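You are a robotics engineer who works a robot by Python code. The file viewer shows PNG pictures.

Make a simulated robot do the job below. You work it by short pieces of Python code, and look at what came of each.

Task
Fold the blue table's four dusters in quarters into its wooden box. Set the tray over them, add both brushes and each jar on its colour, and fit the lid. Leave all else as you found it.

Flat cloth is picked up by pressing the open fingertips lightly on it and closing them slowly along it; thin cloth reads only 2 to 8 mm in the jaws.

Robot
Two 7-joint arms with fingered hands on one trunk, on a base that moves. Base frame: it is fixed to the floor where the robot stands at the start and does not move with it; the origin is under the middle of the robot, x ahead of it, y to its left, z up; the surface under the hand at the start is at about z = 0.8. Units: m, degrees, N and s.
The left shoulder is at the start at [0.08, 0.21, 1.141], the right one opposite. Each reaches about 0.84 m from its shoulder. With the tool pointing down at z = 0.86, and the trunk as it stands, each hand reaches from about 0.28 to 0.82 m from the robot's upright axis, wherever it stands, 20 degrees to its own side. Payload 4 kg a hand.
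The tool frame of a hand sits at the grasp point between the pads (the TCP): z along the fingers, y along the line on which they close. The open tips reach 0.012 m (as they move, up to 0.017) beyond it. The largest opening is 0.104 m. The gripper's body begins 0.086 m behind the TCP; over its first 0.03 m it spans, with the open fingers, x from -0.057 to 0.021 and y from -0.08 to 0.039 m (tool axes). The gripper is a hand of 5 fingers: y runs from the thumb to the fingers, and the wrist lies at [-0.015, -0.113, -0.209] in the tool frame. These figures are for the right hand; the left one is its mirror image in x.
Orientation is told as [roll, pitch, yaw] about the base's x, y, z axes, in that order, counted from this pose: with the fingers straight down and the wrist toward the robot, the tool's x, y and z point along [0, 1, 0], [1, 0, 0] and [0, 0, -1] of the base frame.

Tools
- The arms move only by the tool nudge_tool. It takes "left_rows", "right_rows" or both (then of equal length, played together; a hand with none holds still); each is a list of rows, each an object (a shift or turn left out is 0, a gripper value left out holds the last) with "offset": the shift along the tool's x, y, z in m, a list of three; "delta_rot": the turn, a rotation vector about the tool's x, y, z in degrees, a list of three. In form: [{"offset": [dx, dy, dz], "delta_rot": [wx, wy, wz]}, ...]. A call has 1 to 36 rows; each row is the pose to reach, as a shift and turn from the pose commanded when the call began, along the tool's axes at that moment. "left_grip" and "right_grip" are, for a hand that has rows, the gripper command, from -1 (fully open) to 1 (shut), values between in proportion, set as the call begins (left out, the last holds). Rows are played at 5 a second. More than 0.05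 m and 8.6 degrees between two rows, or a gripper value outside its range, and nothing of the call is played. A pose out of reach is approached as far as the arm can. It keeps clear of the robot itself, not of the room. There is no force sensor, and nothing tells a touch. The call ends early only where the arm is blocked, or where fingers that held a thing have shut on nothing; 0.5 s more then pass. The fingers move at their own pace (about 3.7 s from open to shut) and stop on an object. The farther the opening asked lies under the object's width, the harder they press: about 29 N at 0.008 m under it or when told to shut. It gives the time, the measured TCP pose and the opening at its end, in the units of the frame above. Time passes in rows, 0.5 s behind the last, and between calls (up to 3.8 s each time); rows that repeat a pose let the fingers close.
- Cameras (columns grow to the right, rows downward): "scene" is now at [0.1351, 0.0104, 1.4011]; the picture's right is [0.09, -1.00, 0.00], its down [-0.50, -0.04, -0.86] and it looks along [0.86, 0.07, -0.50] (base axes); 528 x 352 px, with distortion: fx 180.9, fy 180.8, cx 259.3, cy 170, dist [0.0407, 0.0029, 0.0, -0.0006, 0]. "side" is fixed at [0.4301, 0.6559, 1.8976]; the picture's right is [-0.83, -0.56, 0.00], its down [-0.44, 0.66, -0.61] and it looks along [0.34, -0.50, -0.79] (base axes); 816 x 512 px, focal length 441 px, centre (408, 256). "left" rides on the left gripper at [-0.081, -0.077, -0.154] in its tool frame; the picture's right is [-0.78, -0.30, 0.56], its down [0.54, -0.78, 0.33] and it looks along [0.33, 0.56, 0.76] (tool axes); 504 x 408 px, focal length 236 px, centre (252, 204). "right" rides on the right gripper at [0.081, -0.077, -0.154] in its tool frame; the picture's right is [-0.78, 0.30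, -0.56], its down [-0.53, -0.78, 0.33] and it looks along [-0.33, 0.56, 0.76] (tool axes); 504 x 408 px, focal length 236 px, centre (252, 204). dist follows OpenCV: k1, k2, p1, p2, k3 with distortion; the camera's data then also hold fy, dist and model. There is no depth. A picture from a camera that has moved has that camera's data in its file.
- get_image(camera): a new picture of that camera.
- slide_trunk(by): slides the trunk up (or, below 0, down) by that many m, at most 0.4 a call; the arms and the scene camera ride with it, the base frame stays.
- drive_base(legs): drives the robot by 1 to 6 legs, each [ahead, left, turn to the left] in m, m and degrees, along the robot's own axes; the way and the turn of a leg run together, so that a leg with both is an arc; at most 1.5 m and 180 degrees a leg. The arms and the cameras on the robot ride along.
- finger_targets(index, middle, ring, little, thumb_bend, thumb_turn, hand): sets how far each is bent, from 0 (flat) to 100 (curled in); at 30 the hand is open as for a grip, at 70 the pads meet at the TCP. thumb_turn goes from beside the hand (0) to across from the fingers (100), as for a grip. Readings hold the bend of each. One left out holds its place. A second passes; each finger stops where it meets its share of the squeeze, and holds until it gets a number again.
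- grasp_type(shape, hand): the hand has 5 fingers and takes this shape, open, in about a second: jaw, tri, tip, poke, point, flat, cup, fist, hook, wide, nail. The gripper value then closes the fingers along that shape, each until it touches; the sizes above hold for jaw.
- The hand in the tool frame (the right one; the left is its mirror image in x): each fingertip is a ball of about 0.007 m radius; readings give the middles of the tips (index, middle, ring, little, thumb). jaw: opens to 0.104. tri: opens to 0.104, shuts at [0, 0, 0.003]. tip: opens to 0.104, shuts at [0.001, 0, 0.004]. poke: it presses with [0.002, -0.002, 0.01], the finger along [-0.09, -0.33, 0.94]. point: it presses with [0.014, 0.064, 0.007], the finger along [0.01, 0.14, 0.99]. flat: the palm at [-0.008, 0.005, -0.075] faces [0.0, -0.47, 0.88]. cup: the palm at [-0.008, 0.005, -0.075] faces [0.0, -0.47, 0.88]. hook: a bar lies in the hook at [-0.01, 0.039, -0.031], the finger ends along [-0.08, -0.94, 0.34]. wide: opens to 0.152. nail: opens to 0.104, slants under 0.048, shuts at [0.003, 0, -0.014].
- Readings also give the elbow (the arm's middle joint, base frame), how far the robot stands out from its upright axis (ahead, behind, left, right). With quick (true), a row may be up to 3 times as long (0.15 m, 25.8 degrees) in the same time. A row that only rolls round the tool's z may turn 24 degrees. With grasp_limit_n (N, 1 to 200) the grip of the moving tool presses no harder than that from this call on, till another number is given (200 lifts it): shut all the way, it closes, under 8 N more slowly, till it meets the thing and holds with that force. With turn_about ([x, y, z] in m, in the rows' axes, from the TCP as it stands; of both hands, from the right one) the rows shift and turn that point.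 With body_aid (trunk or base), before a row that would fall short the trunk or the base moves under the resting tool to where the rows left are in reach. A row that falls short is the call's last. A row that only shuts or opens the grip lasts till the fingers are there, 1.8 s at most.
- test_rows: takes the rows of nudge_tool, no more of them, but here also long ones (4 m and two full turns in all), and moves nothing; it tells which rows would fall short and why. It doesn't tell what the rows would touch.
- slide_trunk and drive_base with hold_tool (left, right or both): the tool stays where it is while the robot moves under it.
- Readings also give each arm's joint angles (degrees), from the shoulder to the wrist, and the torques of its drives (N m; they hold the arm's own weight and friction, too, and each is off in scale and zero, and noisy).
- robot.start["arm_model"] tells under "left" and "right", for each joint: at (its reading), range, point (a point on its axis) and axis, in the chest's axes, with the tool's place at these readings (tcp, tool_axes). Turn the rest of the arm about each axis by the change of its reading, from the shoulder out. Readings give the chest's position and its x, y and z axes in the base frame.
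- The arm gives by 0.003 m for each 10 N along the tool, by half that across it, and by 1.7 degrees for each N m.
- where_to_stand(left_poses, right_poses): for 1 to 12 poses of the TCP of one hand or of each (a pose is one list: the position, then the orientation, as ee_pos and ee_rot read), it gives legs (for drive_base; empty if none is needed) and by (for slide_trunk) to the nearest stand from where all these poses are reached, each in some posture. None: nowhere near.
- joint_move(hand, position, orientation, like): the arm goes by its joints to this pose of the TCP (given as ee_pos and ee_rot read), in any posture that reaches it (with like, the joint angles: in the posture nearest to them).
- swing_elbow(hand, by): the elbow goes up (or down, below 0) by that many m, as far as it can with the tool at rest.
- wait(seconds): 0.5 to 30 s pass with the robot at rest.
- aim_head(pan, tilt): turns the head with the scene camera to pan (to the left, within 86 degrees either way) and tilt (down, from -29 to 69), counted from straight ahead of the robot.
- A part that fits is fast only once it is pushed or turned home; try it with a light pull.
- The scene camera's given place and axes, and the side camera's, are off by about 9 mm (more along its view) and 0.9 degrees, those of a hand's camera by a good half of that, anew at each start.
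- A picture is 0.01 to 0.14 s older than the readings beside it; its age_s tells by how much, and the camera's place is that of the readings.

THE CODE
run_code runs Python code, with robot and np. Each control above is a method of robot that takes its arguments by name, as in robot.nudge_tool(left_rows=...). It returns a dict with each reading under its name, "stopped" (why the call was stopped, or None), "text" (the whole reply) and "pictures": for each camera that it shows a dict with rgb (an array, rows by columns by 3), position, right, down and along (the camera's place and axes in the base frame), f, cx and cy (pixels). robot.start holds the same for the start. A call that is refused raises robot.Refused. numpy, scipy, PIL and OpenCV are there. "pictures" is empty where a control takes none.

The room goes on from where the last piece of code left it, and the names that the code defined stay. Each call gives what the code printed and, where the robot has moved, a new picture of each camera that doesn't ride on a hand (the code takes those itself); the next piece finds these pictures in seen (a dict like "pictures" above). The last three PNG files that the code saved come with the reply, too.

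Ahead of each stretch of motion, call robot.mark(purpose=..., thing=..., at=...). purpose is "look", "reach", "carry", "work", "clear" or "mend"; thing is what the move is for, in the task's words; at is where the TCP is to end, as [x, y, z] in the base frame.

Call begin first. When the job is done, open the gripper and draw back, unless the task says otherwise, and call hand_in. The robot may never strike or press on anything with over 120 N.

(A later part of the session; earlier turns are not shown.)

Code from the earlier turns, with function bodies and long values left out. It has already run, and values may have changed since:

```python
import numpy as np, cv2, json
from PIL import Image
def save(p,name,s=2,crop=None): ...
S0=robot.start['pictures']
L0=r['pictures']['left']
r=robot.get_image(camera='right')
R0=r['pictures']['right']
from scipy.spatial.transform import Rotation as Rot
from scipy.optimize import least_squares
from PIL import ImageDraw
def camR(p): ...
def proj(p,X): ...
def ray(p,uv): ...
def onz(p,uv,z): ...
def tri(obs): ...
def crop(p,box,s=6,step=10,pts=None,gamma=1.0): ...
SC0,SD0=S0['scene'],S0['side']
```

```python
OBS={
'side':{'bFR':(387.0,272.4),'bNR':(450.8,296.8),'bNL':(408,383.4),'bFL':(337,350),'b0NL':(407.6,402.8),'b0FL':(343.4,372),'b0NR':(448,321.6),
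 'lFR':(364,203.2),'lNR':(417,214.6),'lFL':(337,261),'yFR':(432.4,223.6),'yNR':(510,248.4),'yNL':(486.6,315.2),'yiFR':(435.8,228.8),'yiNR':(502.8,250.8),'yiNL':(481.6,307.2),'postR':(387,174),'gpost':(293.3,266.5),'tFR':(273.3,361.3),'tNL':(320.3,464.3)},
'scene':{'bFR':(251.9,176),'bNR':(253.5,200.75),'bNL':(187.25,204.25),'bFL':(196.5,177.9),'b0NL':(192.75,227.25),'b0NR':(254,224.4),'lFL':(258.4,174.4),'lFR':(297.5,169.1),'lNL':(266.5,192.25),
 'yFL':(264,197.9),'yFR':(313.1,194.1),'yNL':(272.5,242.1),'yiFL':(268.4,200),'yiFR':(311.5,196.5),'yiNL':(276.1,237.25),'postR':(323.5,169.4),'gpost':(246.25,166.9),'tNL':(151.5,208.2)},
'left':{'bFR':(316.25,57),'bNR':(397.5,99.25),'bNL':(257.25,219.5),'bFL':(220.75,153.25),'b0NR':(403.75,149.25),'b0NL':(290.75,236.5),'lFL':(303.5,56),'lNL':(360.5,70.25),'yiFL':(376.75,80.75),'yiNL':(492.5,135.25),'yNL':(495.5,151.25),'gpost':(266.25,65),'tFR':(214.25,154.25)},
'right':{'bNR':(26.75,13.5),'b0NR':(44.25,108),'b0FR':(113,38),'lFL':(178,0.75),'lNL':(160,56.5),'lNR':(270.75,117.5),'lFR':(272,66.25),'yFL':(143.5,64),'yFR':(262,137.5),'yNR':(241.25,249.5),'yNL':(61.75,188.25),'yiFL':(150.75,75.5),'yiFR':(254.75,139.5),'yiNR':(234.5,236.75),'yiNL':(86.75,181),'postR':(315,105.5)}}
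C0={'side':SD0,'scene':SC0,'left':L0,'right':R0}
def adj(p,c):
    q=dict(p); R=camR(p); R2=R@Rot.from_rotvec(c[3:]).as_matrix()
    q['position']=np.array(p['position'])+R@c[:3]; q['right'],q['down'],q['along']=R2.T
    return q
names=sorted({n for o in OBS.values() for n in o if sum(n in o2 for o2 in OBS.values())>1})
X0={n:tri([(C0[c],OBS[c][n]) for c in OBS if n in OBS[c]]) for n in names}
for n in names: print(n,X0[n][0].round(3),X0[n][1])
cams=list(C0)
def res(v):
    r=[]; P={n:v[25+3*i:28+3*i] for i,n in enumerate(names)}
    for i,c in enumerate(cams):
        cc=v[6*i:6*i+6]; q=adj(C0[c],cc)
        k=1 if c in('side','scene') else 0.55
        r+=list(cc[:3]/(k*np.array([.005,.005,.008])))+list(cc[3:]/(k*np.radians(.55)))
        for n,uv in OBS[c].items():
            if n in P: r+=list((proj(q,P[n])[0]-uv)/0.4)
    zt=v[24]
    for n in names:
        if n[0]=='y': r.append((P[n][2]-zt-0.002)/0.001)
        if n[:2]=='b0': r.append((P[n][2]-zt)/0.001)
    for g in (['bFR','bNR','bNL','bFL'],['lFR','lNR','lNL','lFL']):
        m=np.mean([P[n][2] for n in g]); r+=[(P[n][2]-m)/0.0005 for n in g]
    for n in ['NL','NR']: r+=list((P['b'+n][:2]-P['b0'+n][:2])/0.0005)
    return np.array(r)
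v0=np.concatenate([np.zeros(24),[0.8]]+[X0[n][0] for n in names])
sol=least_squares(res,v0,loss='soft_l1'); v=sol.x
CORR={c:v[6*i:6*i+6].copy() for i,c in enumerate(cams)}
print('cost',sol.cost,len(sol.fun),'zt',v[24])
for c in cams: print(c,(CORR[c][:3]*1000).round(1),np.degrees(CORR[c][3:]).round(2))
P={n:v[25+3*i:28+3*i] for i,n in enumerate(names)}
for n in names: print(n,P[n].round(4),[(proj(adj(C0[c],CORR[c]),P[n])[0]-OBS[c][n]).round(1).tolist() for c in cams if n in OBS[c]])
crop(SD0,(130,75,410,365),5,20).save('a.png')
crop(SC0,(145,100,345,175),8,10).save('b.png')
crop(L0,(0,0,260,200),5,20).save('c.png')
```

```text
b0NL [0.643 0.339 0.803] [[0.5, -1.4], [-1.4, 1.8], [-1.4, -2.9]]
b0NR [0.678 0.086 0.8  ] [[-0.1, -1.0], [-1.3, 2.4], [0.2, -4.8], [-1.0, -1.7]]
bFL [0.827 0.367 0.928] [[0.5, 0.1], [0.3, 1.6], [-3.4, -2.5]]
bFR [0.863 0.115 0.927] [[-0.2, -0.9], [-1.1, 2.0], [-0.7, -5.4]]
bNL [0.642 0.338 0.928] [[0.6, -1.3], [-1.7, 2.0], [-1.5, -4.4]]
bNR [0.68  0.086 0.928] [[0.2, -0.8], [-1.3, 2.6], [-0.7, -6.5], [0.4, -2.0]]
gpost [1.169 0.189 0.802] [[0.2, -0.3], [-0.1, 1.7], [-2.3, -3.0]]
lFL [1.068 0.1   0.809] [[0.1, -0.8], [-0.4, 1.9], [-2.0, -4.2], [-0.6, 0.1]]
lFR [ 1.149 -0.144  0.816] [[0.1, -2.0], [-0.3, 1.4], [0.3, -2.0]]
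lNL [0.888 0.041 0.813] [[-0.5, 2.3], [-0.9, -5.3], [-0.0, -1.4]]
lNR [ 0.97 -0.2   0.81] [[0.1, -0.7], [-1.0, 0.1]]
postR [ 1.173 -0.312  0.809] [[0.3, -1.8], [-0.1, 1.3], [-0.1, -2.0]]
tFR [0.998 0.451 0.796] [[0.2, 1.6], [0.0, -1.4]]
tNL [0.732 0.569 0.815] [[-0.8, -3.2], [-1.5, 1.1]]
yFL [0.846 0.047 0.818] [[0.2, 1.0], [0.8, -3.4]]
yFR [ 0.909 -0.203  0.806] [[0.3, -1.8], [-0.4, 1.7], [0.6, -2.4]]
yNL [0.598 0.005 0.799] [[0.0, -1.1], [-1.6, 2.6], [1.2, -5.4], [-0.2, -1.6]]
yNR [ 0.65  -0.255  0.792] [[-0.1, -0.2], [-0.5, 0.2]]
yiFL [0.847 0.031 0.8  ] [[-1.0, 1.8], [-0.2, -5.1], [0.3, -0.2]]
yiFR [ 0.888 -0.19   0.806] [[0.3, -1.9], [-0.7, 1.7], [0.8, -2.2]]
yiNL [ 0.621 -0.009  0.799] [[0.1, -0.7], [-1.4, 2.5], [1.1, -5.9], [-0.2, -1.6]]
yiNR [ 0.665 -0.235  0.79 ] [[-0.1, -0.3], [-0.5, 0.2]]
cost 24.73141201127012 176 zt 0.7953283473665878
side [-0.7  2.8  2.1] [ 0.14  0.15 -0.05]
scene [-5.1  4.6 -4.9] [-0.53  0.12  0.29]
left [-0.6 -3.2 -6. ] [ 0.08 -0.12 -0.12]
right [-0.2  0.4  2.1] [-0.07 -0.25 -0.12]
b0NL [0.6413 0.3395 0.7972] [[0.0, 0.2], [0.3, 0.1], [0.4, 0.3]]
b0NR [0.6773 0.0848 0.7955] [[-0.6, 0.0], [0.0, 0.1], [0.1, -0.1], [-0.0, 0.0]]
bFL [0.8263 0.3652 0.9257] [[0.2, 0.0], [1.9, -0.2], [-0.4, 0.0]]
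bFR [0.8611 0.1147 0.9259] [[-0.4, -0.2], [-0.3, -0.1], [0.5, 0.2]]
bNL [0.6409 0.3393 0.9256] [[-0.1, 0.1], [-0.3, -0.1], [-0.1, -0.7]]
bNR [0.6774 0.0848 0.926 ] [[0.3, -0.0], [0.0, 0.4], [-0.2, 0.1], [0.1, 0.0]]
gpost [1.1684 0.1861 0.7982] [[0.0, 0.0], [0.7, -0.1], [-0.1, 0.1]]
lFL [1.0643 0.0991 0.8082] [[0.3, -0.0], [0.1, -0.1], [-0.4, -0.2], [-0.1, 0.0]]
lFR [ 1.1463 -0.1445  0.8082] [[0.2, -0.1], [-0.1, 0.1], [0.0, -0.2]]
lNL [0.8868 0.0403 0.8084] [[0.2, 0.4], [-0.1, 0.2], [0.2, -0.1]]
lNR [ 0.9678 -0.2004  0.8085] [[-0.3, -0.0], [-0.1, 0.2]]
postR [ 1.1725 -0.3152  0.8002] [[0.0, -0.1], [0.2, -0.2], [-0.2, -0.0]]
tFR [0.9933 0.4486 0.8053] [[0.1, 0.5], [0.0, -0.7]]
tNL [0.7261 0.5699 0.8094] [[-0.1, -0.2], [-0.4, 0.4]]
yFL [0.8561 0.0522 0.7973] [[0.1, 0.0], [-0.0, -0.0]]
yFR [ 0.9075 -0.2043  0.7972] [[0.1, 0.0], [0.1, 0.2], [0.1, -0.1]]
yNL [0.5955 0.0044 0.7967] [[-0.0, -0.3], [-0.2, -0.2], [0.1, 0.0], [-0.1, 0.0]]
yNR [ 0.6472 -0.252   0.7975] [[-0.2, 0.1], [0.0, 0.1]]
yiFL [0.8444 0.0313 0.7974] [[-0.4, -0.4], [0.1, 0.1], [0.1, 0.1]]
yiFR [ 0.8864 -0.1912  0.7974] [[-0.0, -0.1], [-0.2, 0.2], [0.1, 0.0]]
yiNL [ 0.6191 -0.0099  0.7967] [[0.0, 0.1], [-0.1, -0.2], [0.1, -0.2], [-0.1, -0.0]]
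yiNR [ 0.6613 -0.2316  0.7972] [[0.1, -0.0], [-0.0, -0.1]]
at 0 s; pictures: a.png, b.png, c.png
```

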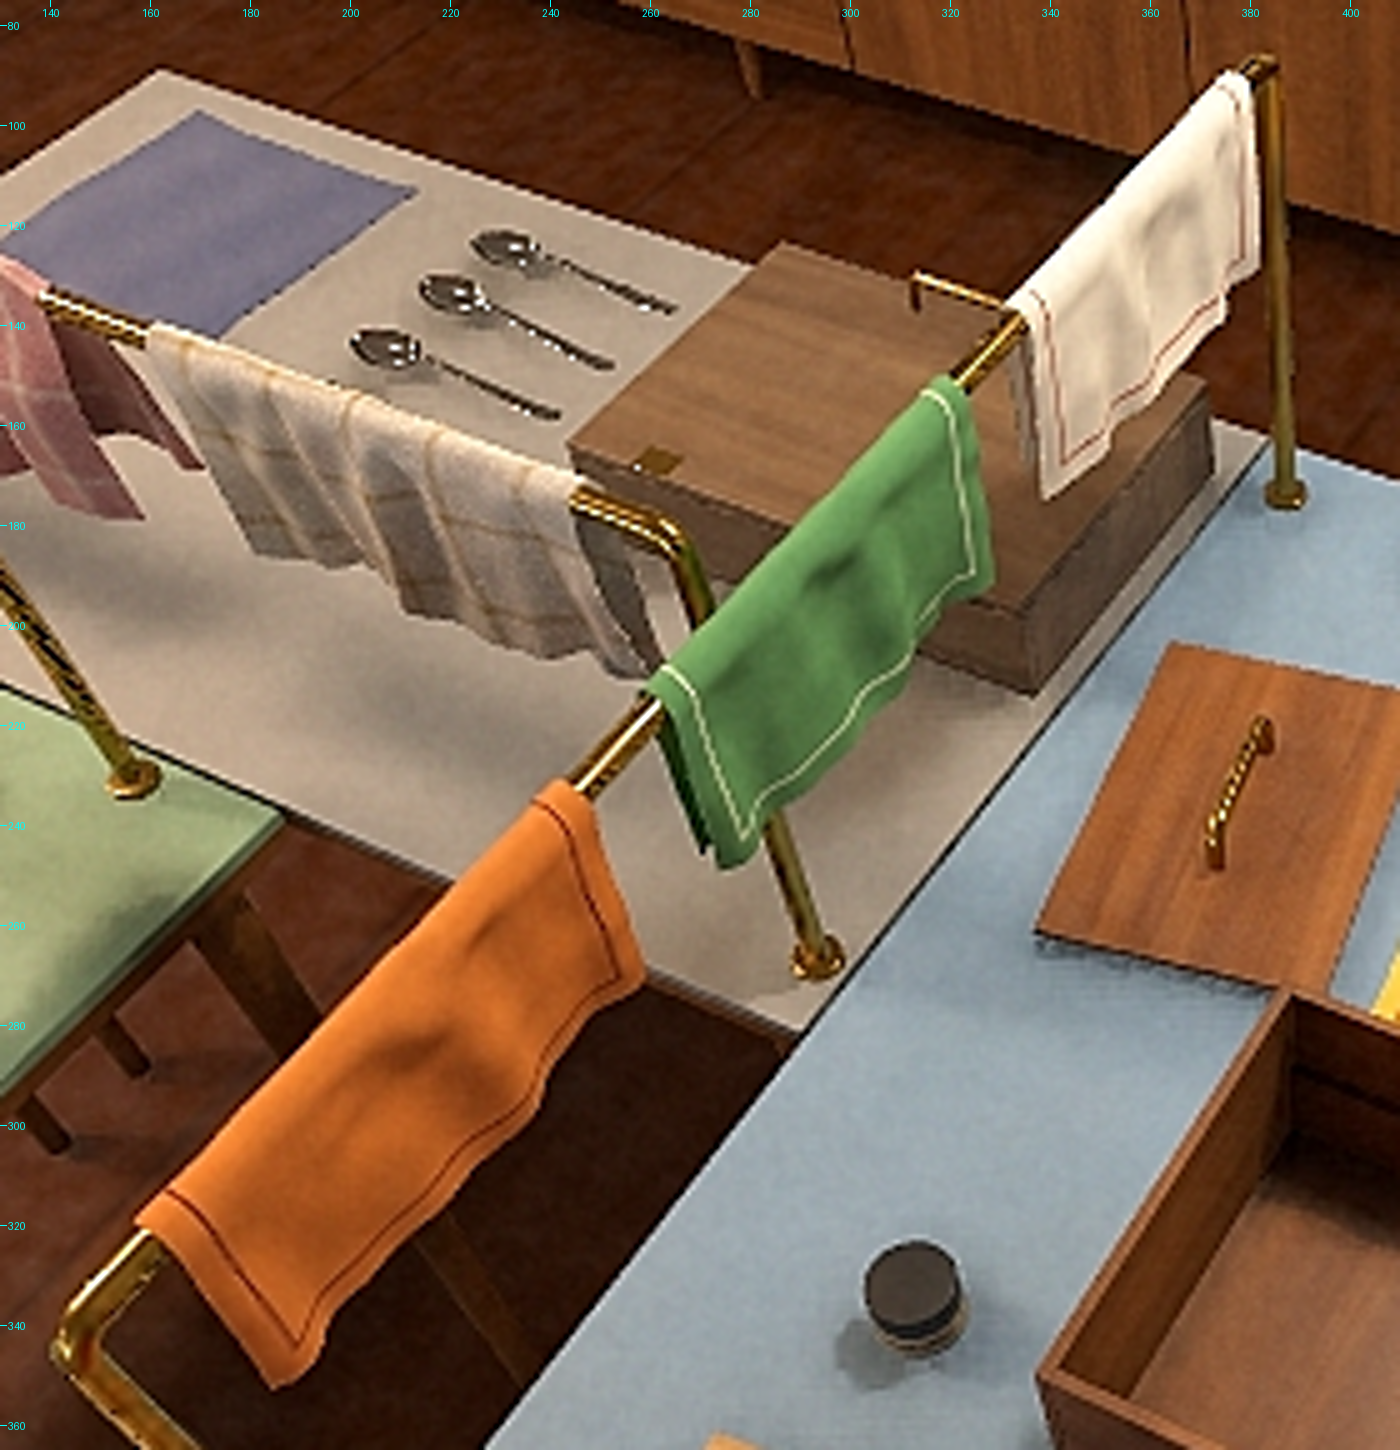

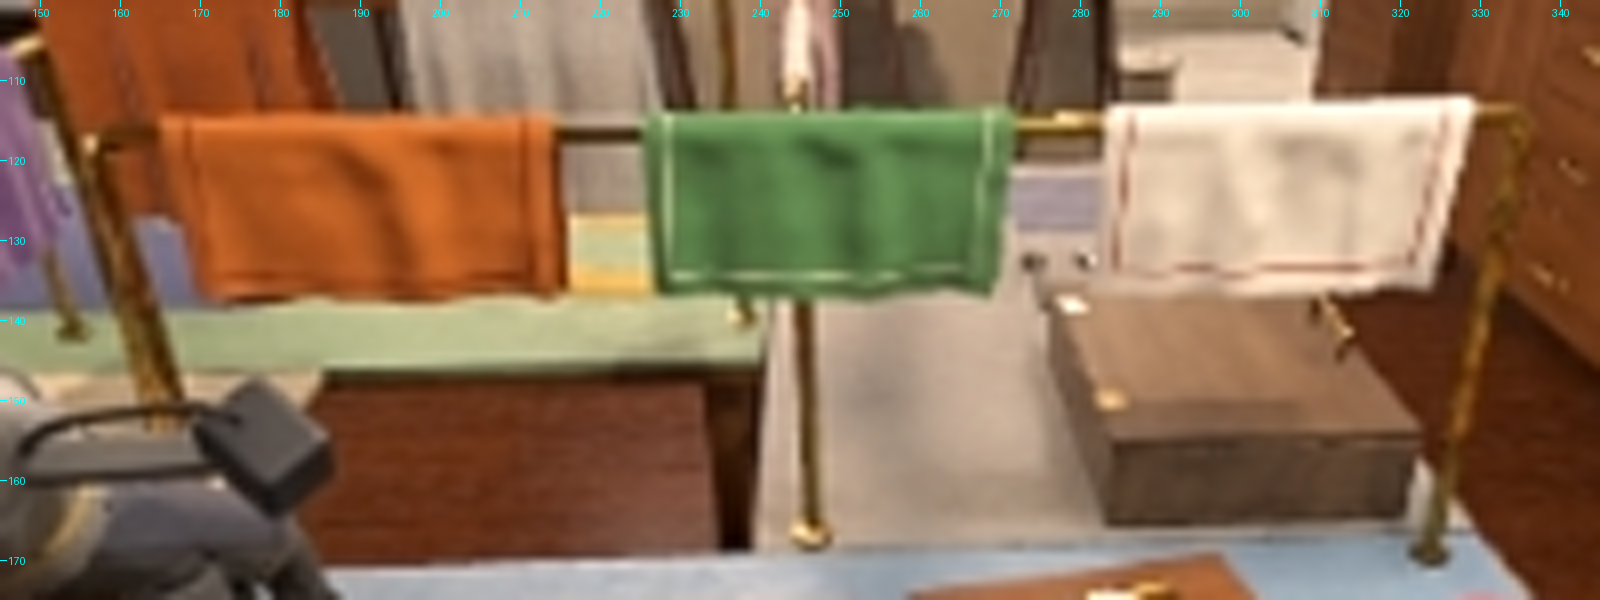

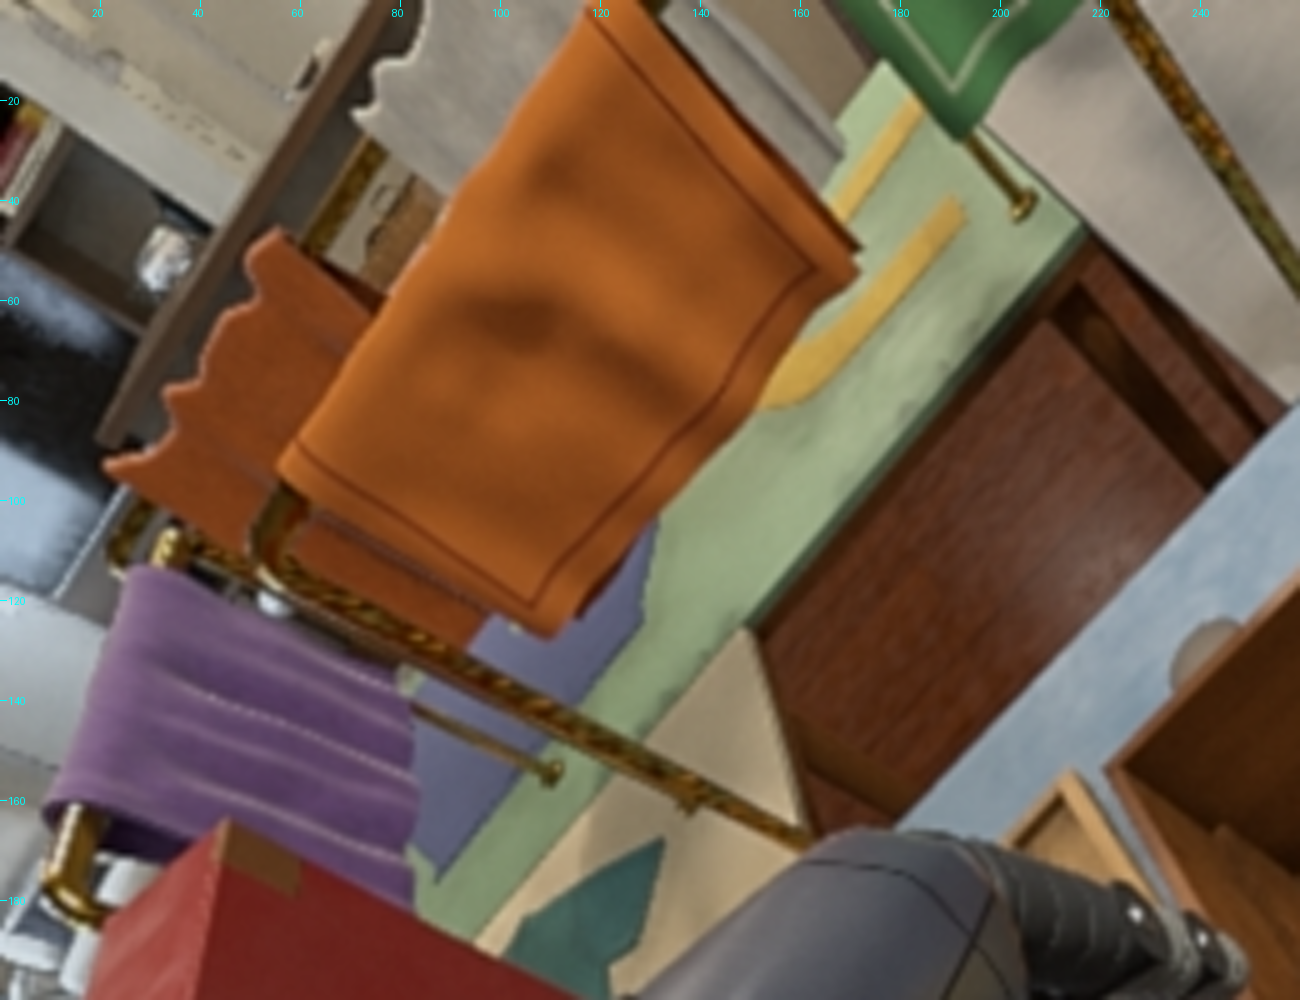

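```python
def cal(p,name): return adj(p,CORR[name])
SD,SC,Lc,Rc=cal(SD0,'side'),cal(SC0,'scene'),cal(L0,'left'),cal(R0,'right')
def sd(u,v): return (130+u/5,75+v/5)
def sc(u,v): return (145+u/8,100+v/8)
def lf(u,v): return (u/5,v/5)
T={'or_topL':[(SD,sd(140,1218)),(SC,sc(160,118)),(Lc,lf(277,466))],
'or_topR':[(SD,sd(565,782)),(SC,sc(555,115))],
'or_botL':[(SD,sd(277,1388)),(SC,sc(205,302)),(Lc,lf(548,638))],
'or_botR':[(SD,sd(645,982)),(SC,sc(568,292)),(Lc,lf(860,268))],
'gr_topL':[(SD,sd(648,688)),(SC,sc(642,114))],
'gr_topR':[(SD,sd(945,377)),(SC,sc(1013,110))],
'gr_botL':[(SD,sd(730,870)),(SC,sc(660,296)),(Lc,lf(962,143))],
'gr_botR':[(SD,sd(993,585)),(SC,sc(995,295))],
'wh_topL':[(SD,sd(1008,303)),(SC,sc(1108,102))],
'wh_topR':[(SD,sd(1238,70)),(SC,sc(1475,97))],
'wh_botL':[(SD,sd(1045,502)),(SC,sc(1098,288))],
'wh_botR':[(SD,sd(1260,268)),(SC,sc(1432,288))],
'railL':[(SD,sd(68,1340)),(SC,sc(92,142)),(Lc,lf(262,560))],
'railR':[(SD,sd(1268,63)),(SC,sc(1520,116))],
'rail_og':[(SD,sd(583,790)),(SC,sc(557,134))],
'rail_gw':[(SD,sd(960,385)),(SC,sc(1013,125))],
'gpost_top':[(SD,sd(672,532)),(SC,sc(795,100))],
}
for n,o in T.items():
    X,e=tri(o); P[n]=X; print(n,X.round(3),e)
ZT=0.796
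for n,uv in {'tabFR':(384,163),'tabFL':(197,397),'near1':(539,221),'near2':(463,410),'near3':(423,512),'right1':(520,207),'postL':(209,406)}.items(): print(n,onz(SD,uv,ZT).round(3))
for n,uv in {'NL':(101,264),'NR':(392,247)}.items(): print(n,onz(SC,uv,ZT).round(3))
def ortho(p,z,xr=(0.4,1.25),yr=(-0.5,0.8),res=0.001,grid=0.1):
    xs=np.arange(xr[1],xr[0],-res); ys=np.arange(yr[1],yr[0],-res)
    YY,XX=np.meshgrid(ys,xs)
    uv=proj(p,np.stack([XX.ravel(),YY.ravel(),np.full(XX.size,z)],1)).astype(np.float32)-0.5
    im=cv2.remap(np.ascontiguousarray(p['rgb']),uv[:,0].reshape(XX.shape),uv[:,1].reshape(XX.shape),cv2.INTER_CUBIC)
    I=Image.fromarray(im); d=ImageDraw.Draw(I,'RGBA')
    if grid:
        for x in np.arange(np.ceil(xr[0]/grid)*grid,xr[1],grid):
            r=(xr[1]-x)/res; d.line([(0,r),(I.width,r)],fill=(0,255,255,70)); d.text((2,r+1),'%.2f'%x,fill=(0,255,255,255))
        for y in np.arange(np.ceil(yr[0]/grid)*grid,yr[1],grid):
            c=(yr[1]-y)/res; d.line([(c,0),(c,I.height)],fill=(0,255,255,70)); d.text((c+2,2),'%.2f'%y,fill=(0,255,255,255))
    return I
ortho(SD,ZT).save('a.png')
```

```text
or_topL [1.048 0.579 1.16 ] [[-0.2, 2.6], [0.6, -0.1], [-0.9, -1.3]]
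or_topR [1.082 0.333 1.16 ] [[-0.0, 0.1], [0.0, -0.0]]
or_botL [1.039 0.581 1.039] [[0.0, 0.1], [-0.2, -0.2], [0.6, -0.0]]
or_botR [1.069 0.342 1.037] [[-0.2, -1.8], [-0.9, 0.8], [0.1, -1.2]]
gr_topL [1.089 0.275 1.162] [[-0.1, 0.9], [0.3, -0.3]]
gr_topR [1.125 0.031 1.16 ] [[-0.1, 0.4], [0.1, -0.1]]
gr_botL [1.08  0.274 1.037] [[-0.2, 0.5], [0.0, 0.1], [-0.2, -0.9]]
gr_botR [1.107 0.041 1.034] [[0.1, -0.6], [-0.2, 0.2]]
wh_topL [ 1.135 -0.032  1.163] [[-0.0, 0.1], [0.0, -0.0]]
wh_topR [ 1.165 -0.279  1.162] [[-0.0, 0.1], [0.1, -0.0]]
wh_botL [ 1.129 -0.031  1.032] [[0.2, -1.1], [-0.4, 0.4]]
wh_botR [ 1.151 -0.271  1.032] [[-0.1, 0.2], [0.1, -0.1]]
railL [1.041 0.624 1.145] [[-0.1, 1.7], [0.7, -0.1], [-0.7, -0.2]]
railR [ 1.168 -0.312  1.149] [[-0.0, 0.1], [0.1, -0.0]]
rail_og [1.078 0.33  1.151] [[-0.1, 1.2], [0.3, -0.4]]
rail_gw [1.118 0.029 1.153] [[-0.2, 1.3], [0.4, -0.5]]
gpost_top [1.166 0.187 1.153] [[-0.0, -0.2], [-0.1, 0.1]]
tabFR [ 1.22  -0.362  0.796]
tabFL [1.09  0.623 0.796]
near1 [ 0.618 -0.415  0.796]
near2 [0.518 0.277 0.796]
near3 [0.481 0.518 0.796]
right1 [ 0.699 -0.439  0.796]
postL [1.047 0.621 0.796]
NL [0.47  0.586 0.796]
NR [ 0.617 -0.44   0.796]
at 0 s; pictures: a.png
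```

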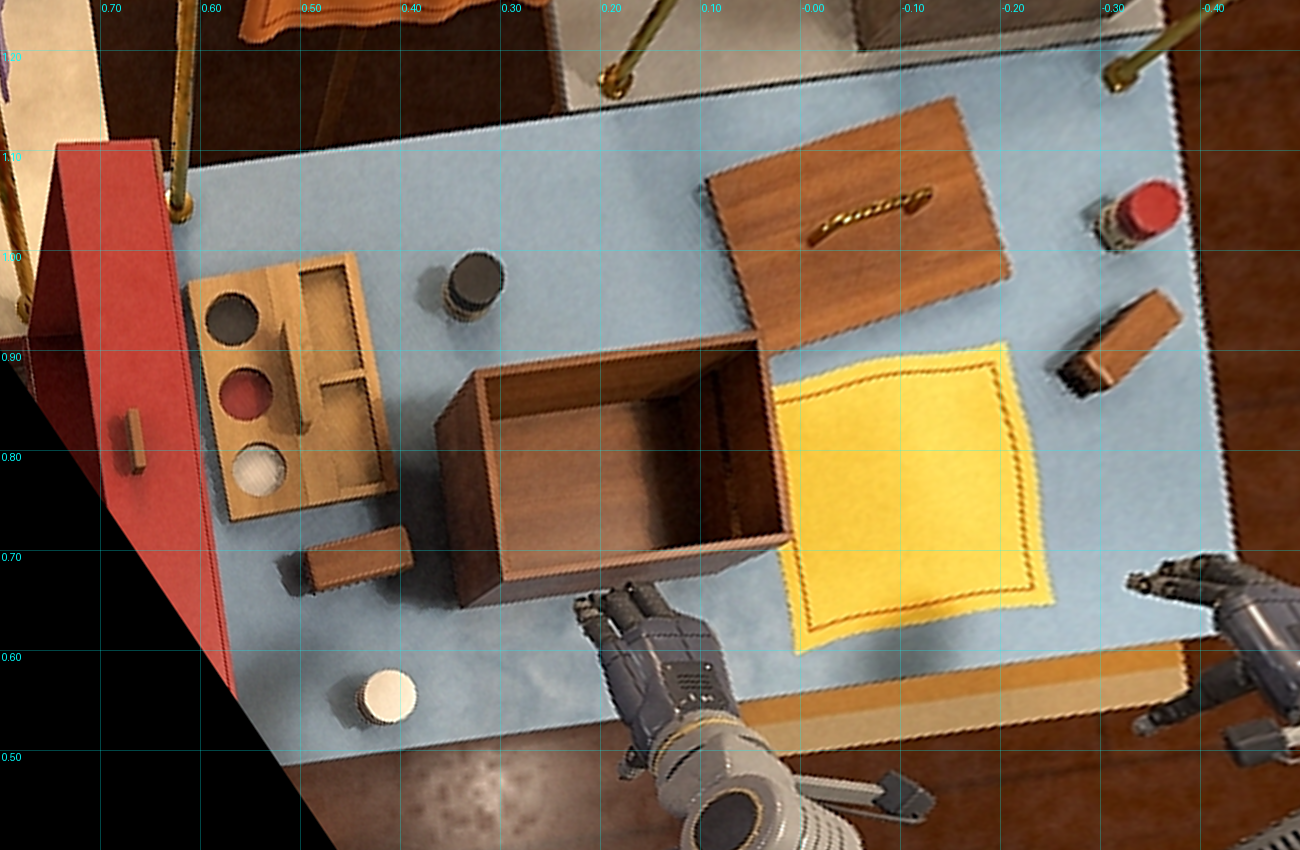

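```python
TH=np.radians(8.0)
RT=Rot.from_euler('z',TH).as_matrix()
def W(u,v=None,z=None):
    q=np.array(u,float) if v is None else np.array([u,v,z],float)
    return q@RT.T
def Tb(X): return np.array(X,float)@RT
for n in P: print(n,Tb(P[n]).round(3))
crop(SD0,(370,265,460,345),12,10,gamma=0.5).save('a.png')
crop(L0,(215,50,400,225),6,10,gamma=0.55).save('b.png')
crop(SD0,(480,150,816,512),3,20,gamma=0.6).save('c.png')
```

```text
b0NL [0.682 0.247 0.797]
b0NR [ 0.683 -0.01   0.795]
bFL [0.869 0.247 0.926]
bFR [ 0.869 -0.006  0.926]
bNL [0.682 0.247 0.926]
bNR [ 0.683 -0.01   0.926]
gpost [1.183 0.022 0.798]
lFL [ 1.068 -0.05   0.808]
lFR [ 1.115 -0.303  0.808]
lNL [ 0.884 -0.084  0.808]
lNR [ 0.931 -0.333  0.808]
postR [ 1.117 -0.475  0.8  ]
tFR [1.046 0.306 0.805]
tNL [0.798 0.463 0.809]
yFL [ 0.855 -0.067  0.797]
yFR [ 0.87  -0.329  0.797]
yNL [ 0.59  -0.079  0.797]
yNR [ 0.606 -0.34   0.797]
yiFL [ 0.841 -0.087  0.797]
yiFR [ 0.851 -0.313  0.797]
yiNL [ 0.612 -0.096  0.797]
yiNR [ 0.623 -0.321  0.797]
or_topL [1.119 0.427 1.16 ]
or_topR [1.117 0.179 1.16 ]
or_botL [1.11  0.431 1.039]
or_botR [1.107 0.19  1.037]
gr_topL [1.117 0.121 1.162]
gr_topR [ 1.118 -0.126  1.16 ]
gr_botL [1.107 0.121 1.037]
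gr_botR [ 1.101 -0.113  1.034]
wh_topL [ 1.119 -0.189  1.163]
wh_topR [ 1.115 -0.438  1.162]
wh_botL [ 1.113 -0.188  1.032]
wh_botR [ 1.102 -0.429  1.032]
railL [1.117 0.473 1.145]
railR [ 1.113 -0.471  1.149]
rail_og [1.113 0.177 1.151]
rail_gw [ 1.111 -0.127  1.153]
gpost_top [1.18  0.023 1.153]
at 0 s; pictures: a.png, b.png, c.png
```

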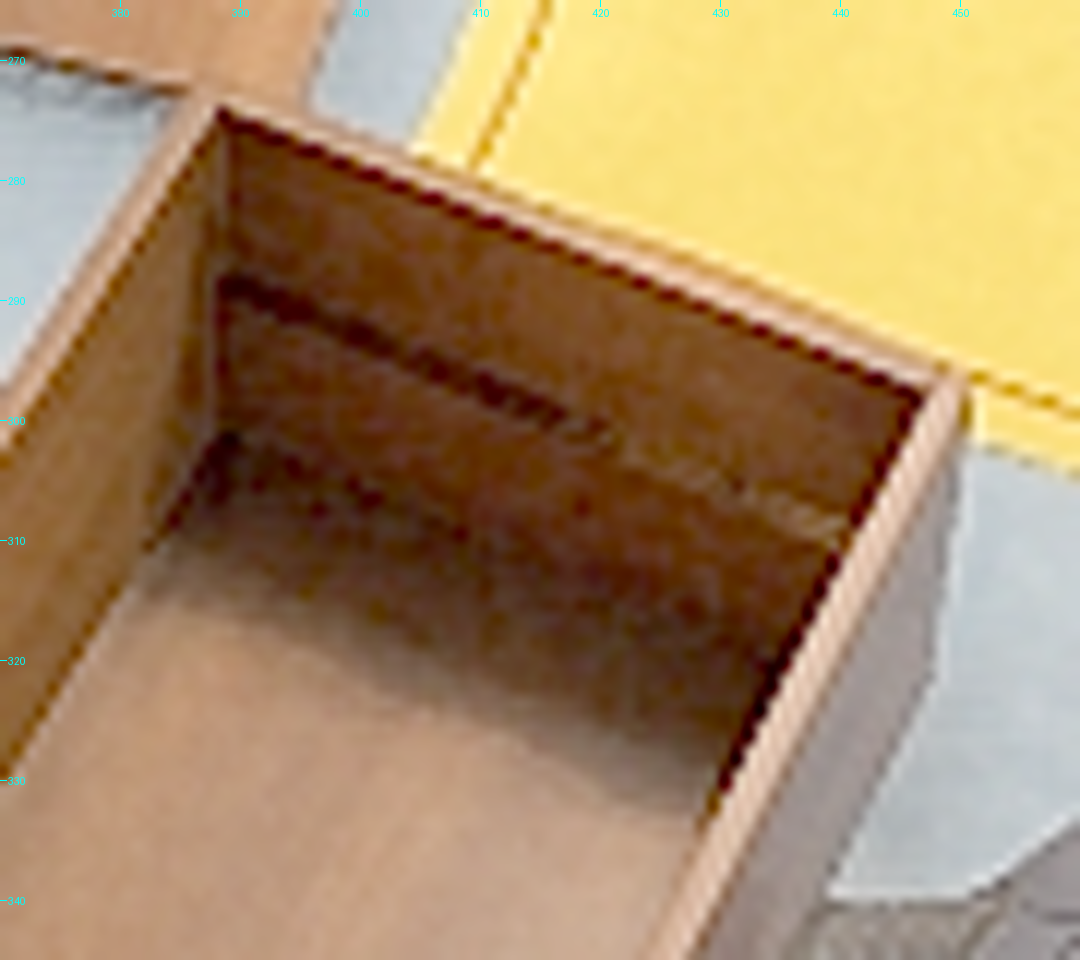

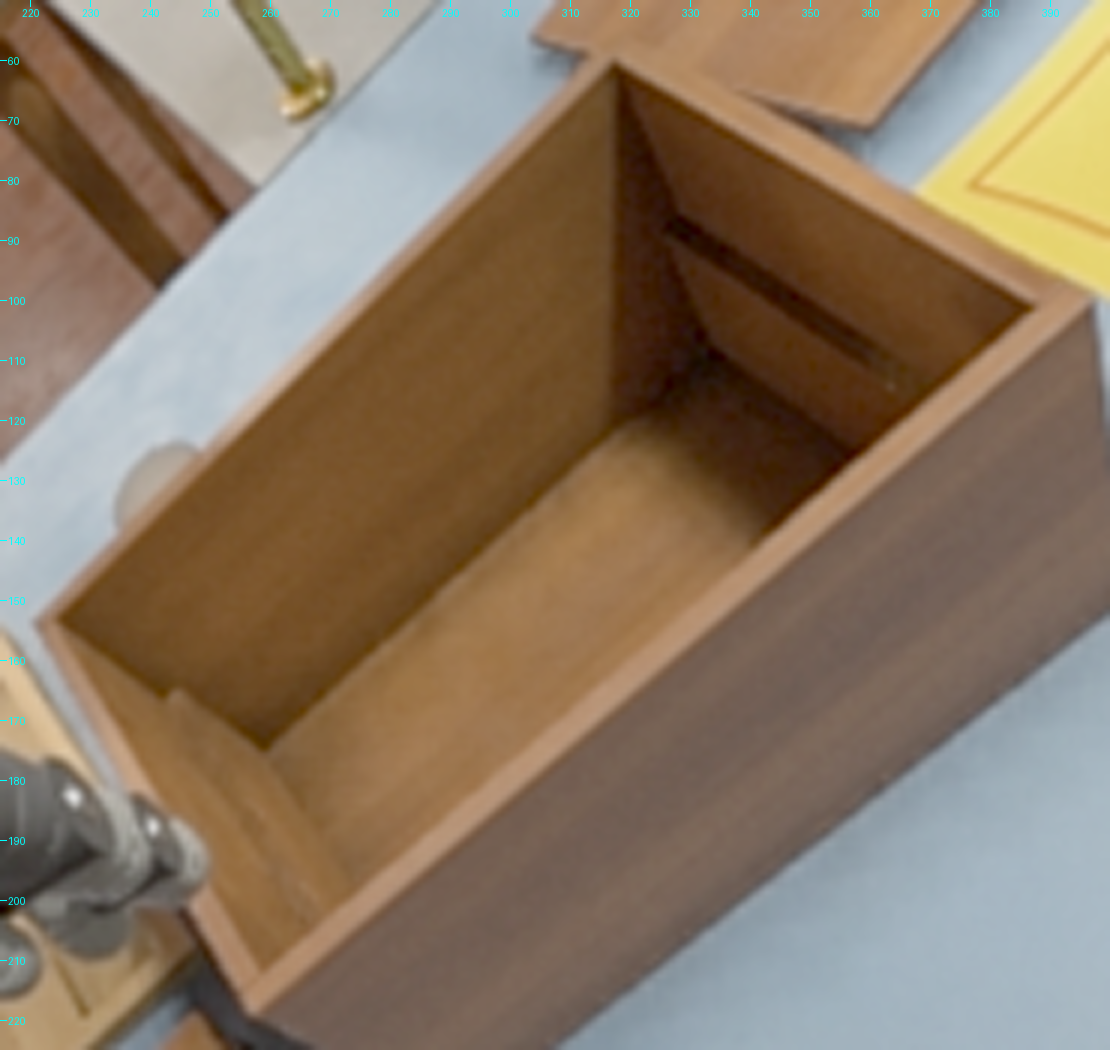

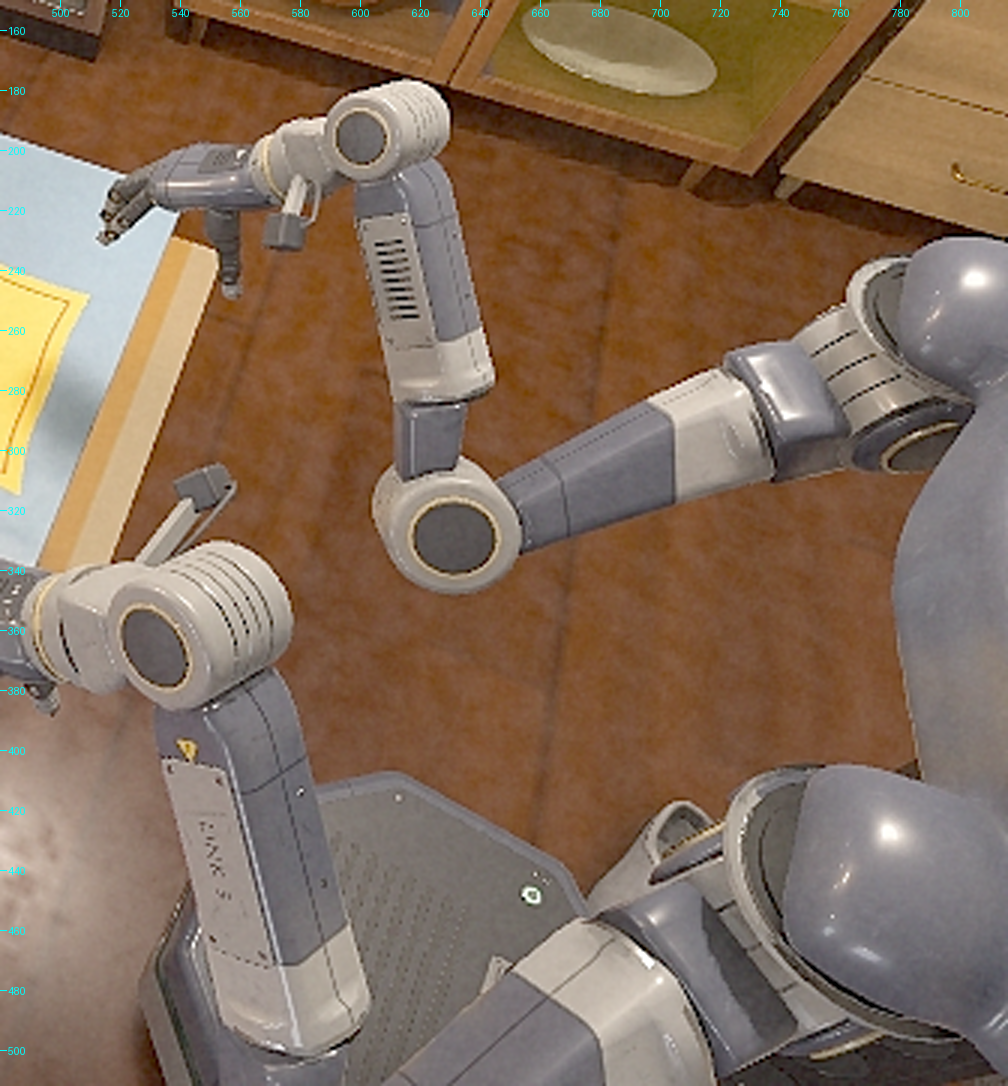

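```python
X,e=tri([(SD,(388.3,288.5)),(Lc,(326,87.5))]); print('ledge',Tb(X).round(3),e)
X,e=tri([(SD,(388.3,301.5)),(Lc,(333.3,107.5))]); print('floor',Tb(X).round(3),e)
X,e=tri([(SD,(388.2,274)),(Lc,(317.5,60.3))]); print('inner FR',Tb(X).round(4),e)
for uv in [(223.8,153.5),(257.6,214.3),(387.7,101.3),(317.5,60.3)]: print('inner',Tb(onz(Lc,uv,0.926)).round(4))
for uv in [(340.7,348.8),(406.6,379.8),(446.5,298),(388.2,274)]: print('inner sd',Tb(onz(SD,uv,0.926)).round(4))
print('base pts',[onz(SD,uv,0.25).round(3) for uv in [(612,407),(655,428),(578,412),(527,476),(674,452)]])
AM=robot.start['arm_model']
R0T=np.array([[0,1,0],[1,0,0],[0,0,-1.]]).T
def Rof(rpy): return Rot.from_euler('xyz',rpy,degrees=True).as_matrix()@R0T
def rpyof(R): return Rot.from_matrix(R@R0T.T).as_euler('xyz',degrees=True)
def fk(h,q,full=False):
    m=AM[h]; R=np.eye(3); t=np.zeros(3); pts=[]; axs=[]
    for i in range(7):
        a=np.array(m['axis'][i]); a=a/np.linalg.norm(a); p=np.array(m['point'][i])
        pts.append(R@p+t); axs.append(R@a)
        Ri=Rot.from_rotvec(a*np.radians(q[i]-m['at'][i])).as_matrix()
        t=R@(p-Ri@p)+t; R=R@Ri
    pos=R@np.array(m['tcp'])+t; Rt=R@np.array(m['tool_axes']).T
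    return (pos,Rt,np.array(pts),np.array(axs)) if full else (pos,Rt)
for h in ('left','right'):
    p,R,pts,axs=fk(h,AM[h]['at'],True)
    print(h,np.linalg.norm(pts[3]-pts[1]),np.linalg.norm(pts[5]-pts[3]),R.T@(pts[5]-p))
def ik(h,pos,R,q0,qref=None,w=0.02,iters=60):
    lo,hi=np.array(AM[h]['range']).T; q=np.array(q0,float)
    if qref is None: qref=(lo+hi)/2
    for it in range(iters):
        p,Rt,pts,axs=fk(h,q,True)
        e=np.r_[pos-p,0.3*Rot.from_matrix(R@Rt.T).as_rotvec()]
        J=np.vstack([np.cross(axs,p-pts).T,0.3*axs.T])
        Jp=J.T@np.linalg.inv(J@J.T+1e-4*np.eye(6))
        s=(q-(lo+hi)/2)/((hi-lo)/2)
        g=-s**5*0.15-w*np.radians(q-qref)
        dq=Jp@e+(np.eye(7)-Jp@J)@g*(1 if it<iters-10 else 0)
        dq*=min(1,0.3/max(1e-9,np.abs(dq).max()))
        q=np.clip(q+np.degrees(dq),lo+1,hi-1)
    p,Rt,pts,axs=fk(h,q,True)
    return q,np.linalg.norm(pos-p),np.degrees(np.linalg.norm(Rot.from_matrix(R@Rt.T).as_rotvec())),pts
QL=np.array(AM['left']['at']); QR=QL*np.array([-1,1,-1,1,-1,1,-1])
def chk(h,uvz,rpy,base,cz,q0=None):
    # all in table frame, base=(u,v) heading aligned with table
    pos=np.array(uvz)-np.array([base[0],base[1],cz])
    q,e,er,pts=ik(h,pos,Rof(rpy),q0 if q0 is not None else (QL if h=='left' else QR))
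    return '%s e=%.3f/%.1f q=%s elbow=%s'%(h,e,er,q.round(0).tolist(),(pts[3]+[base[0],base[1],cz]).round(2))
for bu in (0.2,0.3,0.35):
  for cz in (1.14,1.25,1.35):
    print(bu,cz)
    print(' ',chk('right',(0.62,-0.32,0.805),(0,0,0),(bu,-0.2),cz))
    print(' ',chk('right',(0.85,-0.32,0.805),(0,0,0),(bu,-0.2),cz))
    print(' ',chk('right',(1.115,-0.32,1.16),(0,0,0),(bu,-0.2),cz))
    print(' ',chk('right',(1.115,-0.32,1.16),(0,-30,0),(bu,-0.2),cz))
```

```text
ledge [0.861 0.003 0.863] [[-0.0, 0.2], [0.1, -0.2]]
floor [0.861 0.007 0.803] [[0.0, -0.3], [-0.1, 0.5]]
inner FR [ 0.8624 -0.0032  0.9249] [[-0.0, 0.1], [0.1, -0.2]]
inner [0.8601 0.2401 0.926 ]
inner [0.6878 0.2421 0.926 ]
inner [ 0.6905 -0.0023  0.926 ]
inner [ 0.8607 -0.0024  0.926 ]
inner sd [0.8631 0.2405 0.926 ]
inner sd [0.6883 0.2406 0.926 ]
inner sd [ 0.6918 -0.0015  0.926 ]
inner sd [ 0.8621 -0.0028  0.926 ]
base pts [array([ 0.106, -0.232,  0.25 ]), array([-0.048, -0.244,  0.25 ]), array([ 0.205, -0.143,  0.25 ]), array([0.27 , 0.161, 0.25 ]), array([-0.126, -0.198,  0.25 ])]
left 0.3007246248646758 0.30072680292917026 [ 0.0149517  -0.11345572 -0.20919632]
right 0.3006264958382744 0.3006544361887913 [-0.01493936 -0.11347828 -0.20930936]
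0.2 1.14
  right e=0.000/0.0 q=[-92.0, 41.0, 98.0, 118.0, -29.0, -72.0, -23.0] elbow=[ 0.25 -0.21  0.92]
  right e=0.000/0.0 q=[-27.0, 46.0, 33.0, 66.0, -21.0, -68.0, -4.0] elbow=[ 0.45 -0.31  0.92]
  right e=0.413/57.7 q=[16.0, 123.0, 39.0, 3.0, -48.0, -48.0, 30.0] elbow=[ 0.53 -0.47  1.29]
  right e=0.225/25.4 q=[-3.0, 113.0, 21.0, 3.0, -40.0, -27.0, 22.0] elbow=[ 0.56 -0.39  1.24]
0.2 1.25
  right e=0.000/0.0 q=[-89.0, 52.0, 121.0, 104.0, -18.0, -46.0, -44.0] elbow=[ 0.26 -0.17  1.07]
  right e=0.000/0.0 q=[-24.0, 40.0, 31.0, 52.0, -19.0, -50.0, 0.0] elbow=[ 0.44 -0.33  1.01]
  right e=0.362/44.8 q=[7.0, 118.0, 37.0, 3.0, -46.0, -47.0, 22.0] elbow=[ 0.55 -0.43  1.38]
  right e=0.221/24.1 q=[-3.0, 103.0, 16.0, 3.0, -40.0, -18.0, 27.0] elbow=[ 0.57 -0.39  1.3 ]
0.2 1.35
  right e=0.000/0.0 q=[-89.0, 42.0, 126.0, 85.0, -8.0, -33.0, -46.0] elbow=[ 0.26 -0.2   1.13]
  right e=0.000/0.0 q=[-17.0, 42.0, 29.0, 27.0, -25.0, -30.0, 7.0] elbow=[ 0.45 -0.35  1.12]
  right e=0.373/44.5 q=[6.0, 110.0, 34.0, 3.0, -48.0, -39.0, 24.0] elbow=[ 0.56 -0.43  1.44]
  right e=0.179/19.3 q=[-6.0, 92.0, 12.0, 3.0, -48.0, -11.0, 39.0] elbow=[ 0.58 -0.37  1.34]
0.3 1.14
  right e=0.000/0.0 q=[-98.0, 81.0, 130.0, 134.0, -18.0, -48.0, -66.0] elbow=[ 0.32 -0.12  1.11]
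  right e=0.000/0.0 q=[-41.0, 30.0, 40.0, 92.0, -19.0, -77.0, -3.0] elbow=[ 0.47 -0.31  0.87]
  right e=0.255/37.0 q=[5.0, 123.0, 35.0, 3.0, -39.0, -59.0, 18.0] elbow=[ 0.64 -0.42  1.29]
  right e=0.000/0.0 q=[-13.0, 88.0, 16.0, 35.0, -21.0, -55.0, 2.0] elbow=[ 0.67 -0.34  1.11]
0.3 1.25
  right e=0.000/0.0 q=[-96.0, 68.0, 145.0, 117.0, 4.0, -41.0, -75.0] elbow=[ 0.33 -0.13  1.15]
  right e=0.000/0.0 q=[-39.0, 21.0, 37.0, 79.0, -14.0, -59.0, 3.0] elbow=[ 0.44 -0.34  0.96]
  right e=0.220/28.8 q=[-0.0, 113.0, 27.0, 3.0, -34.0, -54.0, 15.0] elbow=[ 0.66 -0.4   1.35]
  right e=0.000/0.0 q=[-15.0, 73.0, 20.0, 44.0, -21.0, -47.0, 1.0] elbow=[ 0.65 -0.33  1.14]
0.3 1.35
  right e=0.028/3.3 q=[-101.0, 53.0, 146.0, 97.0, 16.0, -31.0, -76.0] elbow=[ 0.32 -0.17  1.18]
  right e=0.000/0.0 q=[-36.0, 20.0, 37.0, 61.0, -16.0, -40.0, 6.0] elbow=[ 0.44 -0.35  1.06]
  right e=0.123/15.2 q=[-4.0, 98.0, 25.0, 3.0, -32.0, -50.0, 12.0] elbow=[ 0.67 -0.38  1.37]
  right e=0.000/0.0 q=[-16.0, 63.0, 23.0, 42.0, -22.0, -36.0, 1.0] elbow=[ 0.62 -0.33  1.2 ]
0.35 1.14
  right e=0.000/0.0 q=[-104.0, 89.0, 143.0, 140.0, -2.0, -43.0, -78.0] elbow=[ 0.34 -0.12  1.15]
  right e=0.000/0.0 q=[-49.0, 22.0, 43.0, 103.0, -17.0, -81.0, -0.0] elbow=[ 0.48 -0.33  0.86]
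  right e=0.103/14.2 q=[-5.0, 118.0, 24.0, 3.0, -28.0, -71.0, 9.0] elbow=[ 0.7  -0.38  1.26]
  right e=0.000/0.0 q=[-18.0, 80.0, 19.0, 56.0, -22.0, -65.0, -2.0] elbow=[ 0.7  -0.32  1.07]
0.35 1.25
  right e=0.067/8.0 q=[-106.0, 70.0, 146.0, 122.0, 15.0, -38.0, -77.0] elbow=[ 0.34 -0.14  1.16]
  right e=0.000/0.0 q=[-47.0, 10.0, 39.0, 90.0, -12.0, -61.0, 9.0] elbow=[ 0.44 -0.37  0.95]
  right e=0.000/0.0 q=[-10.0, 96.0, 20.0, 13.0, -24.0, -71.0, 5.0] elbow=[ 0.72 -0.35  1.26]
  right e=0.000/0.0 q=[-20.0, 65.0, 22.0, 62.0, -20.0, -56.0, -3.0] elbow=[ 0.67 -0.31  1.11]
0.35 1.35
  right e=0.113/11.9 q=[-106.0, 58.0, 146.0, 103.0, 29.0, -31.0, -85.0] elbow=[ 0.34 -0.16  1.2 ]
  right e=0.000/0.0 q=[-46.0, 9.0, 39.0, 72.0, -14.0, -43.0, 13.0] elbow=[ 0.44 -0.38  1.05]
  right e=0.000/0.0 q=[-12.0, 81.0, 22.0, 23.0, -24.0, -66.0, 4.0] elbow=[ 0.71 -0.34  1.29]
  right e=0.000/0.0 q=[-22.0, 54.0, 25.0, 61.0, -19.0, -44.0, -3.0] elbow=[ 0.64 -0.32  1.16]
at 0 s; pictures: none, as the robot has not moved
```

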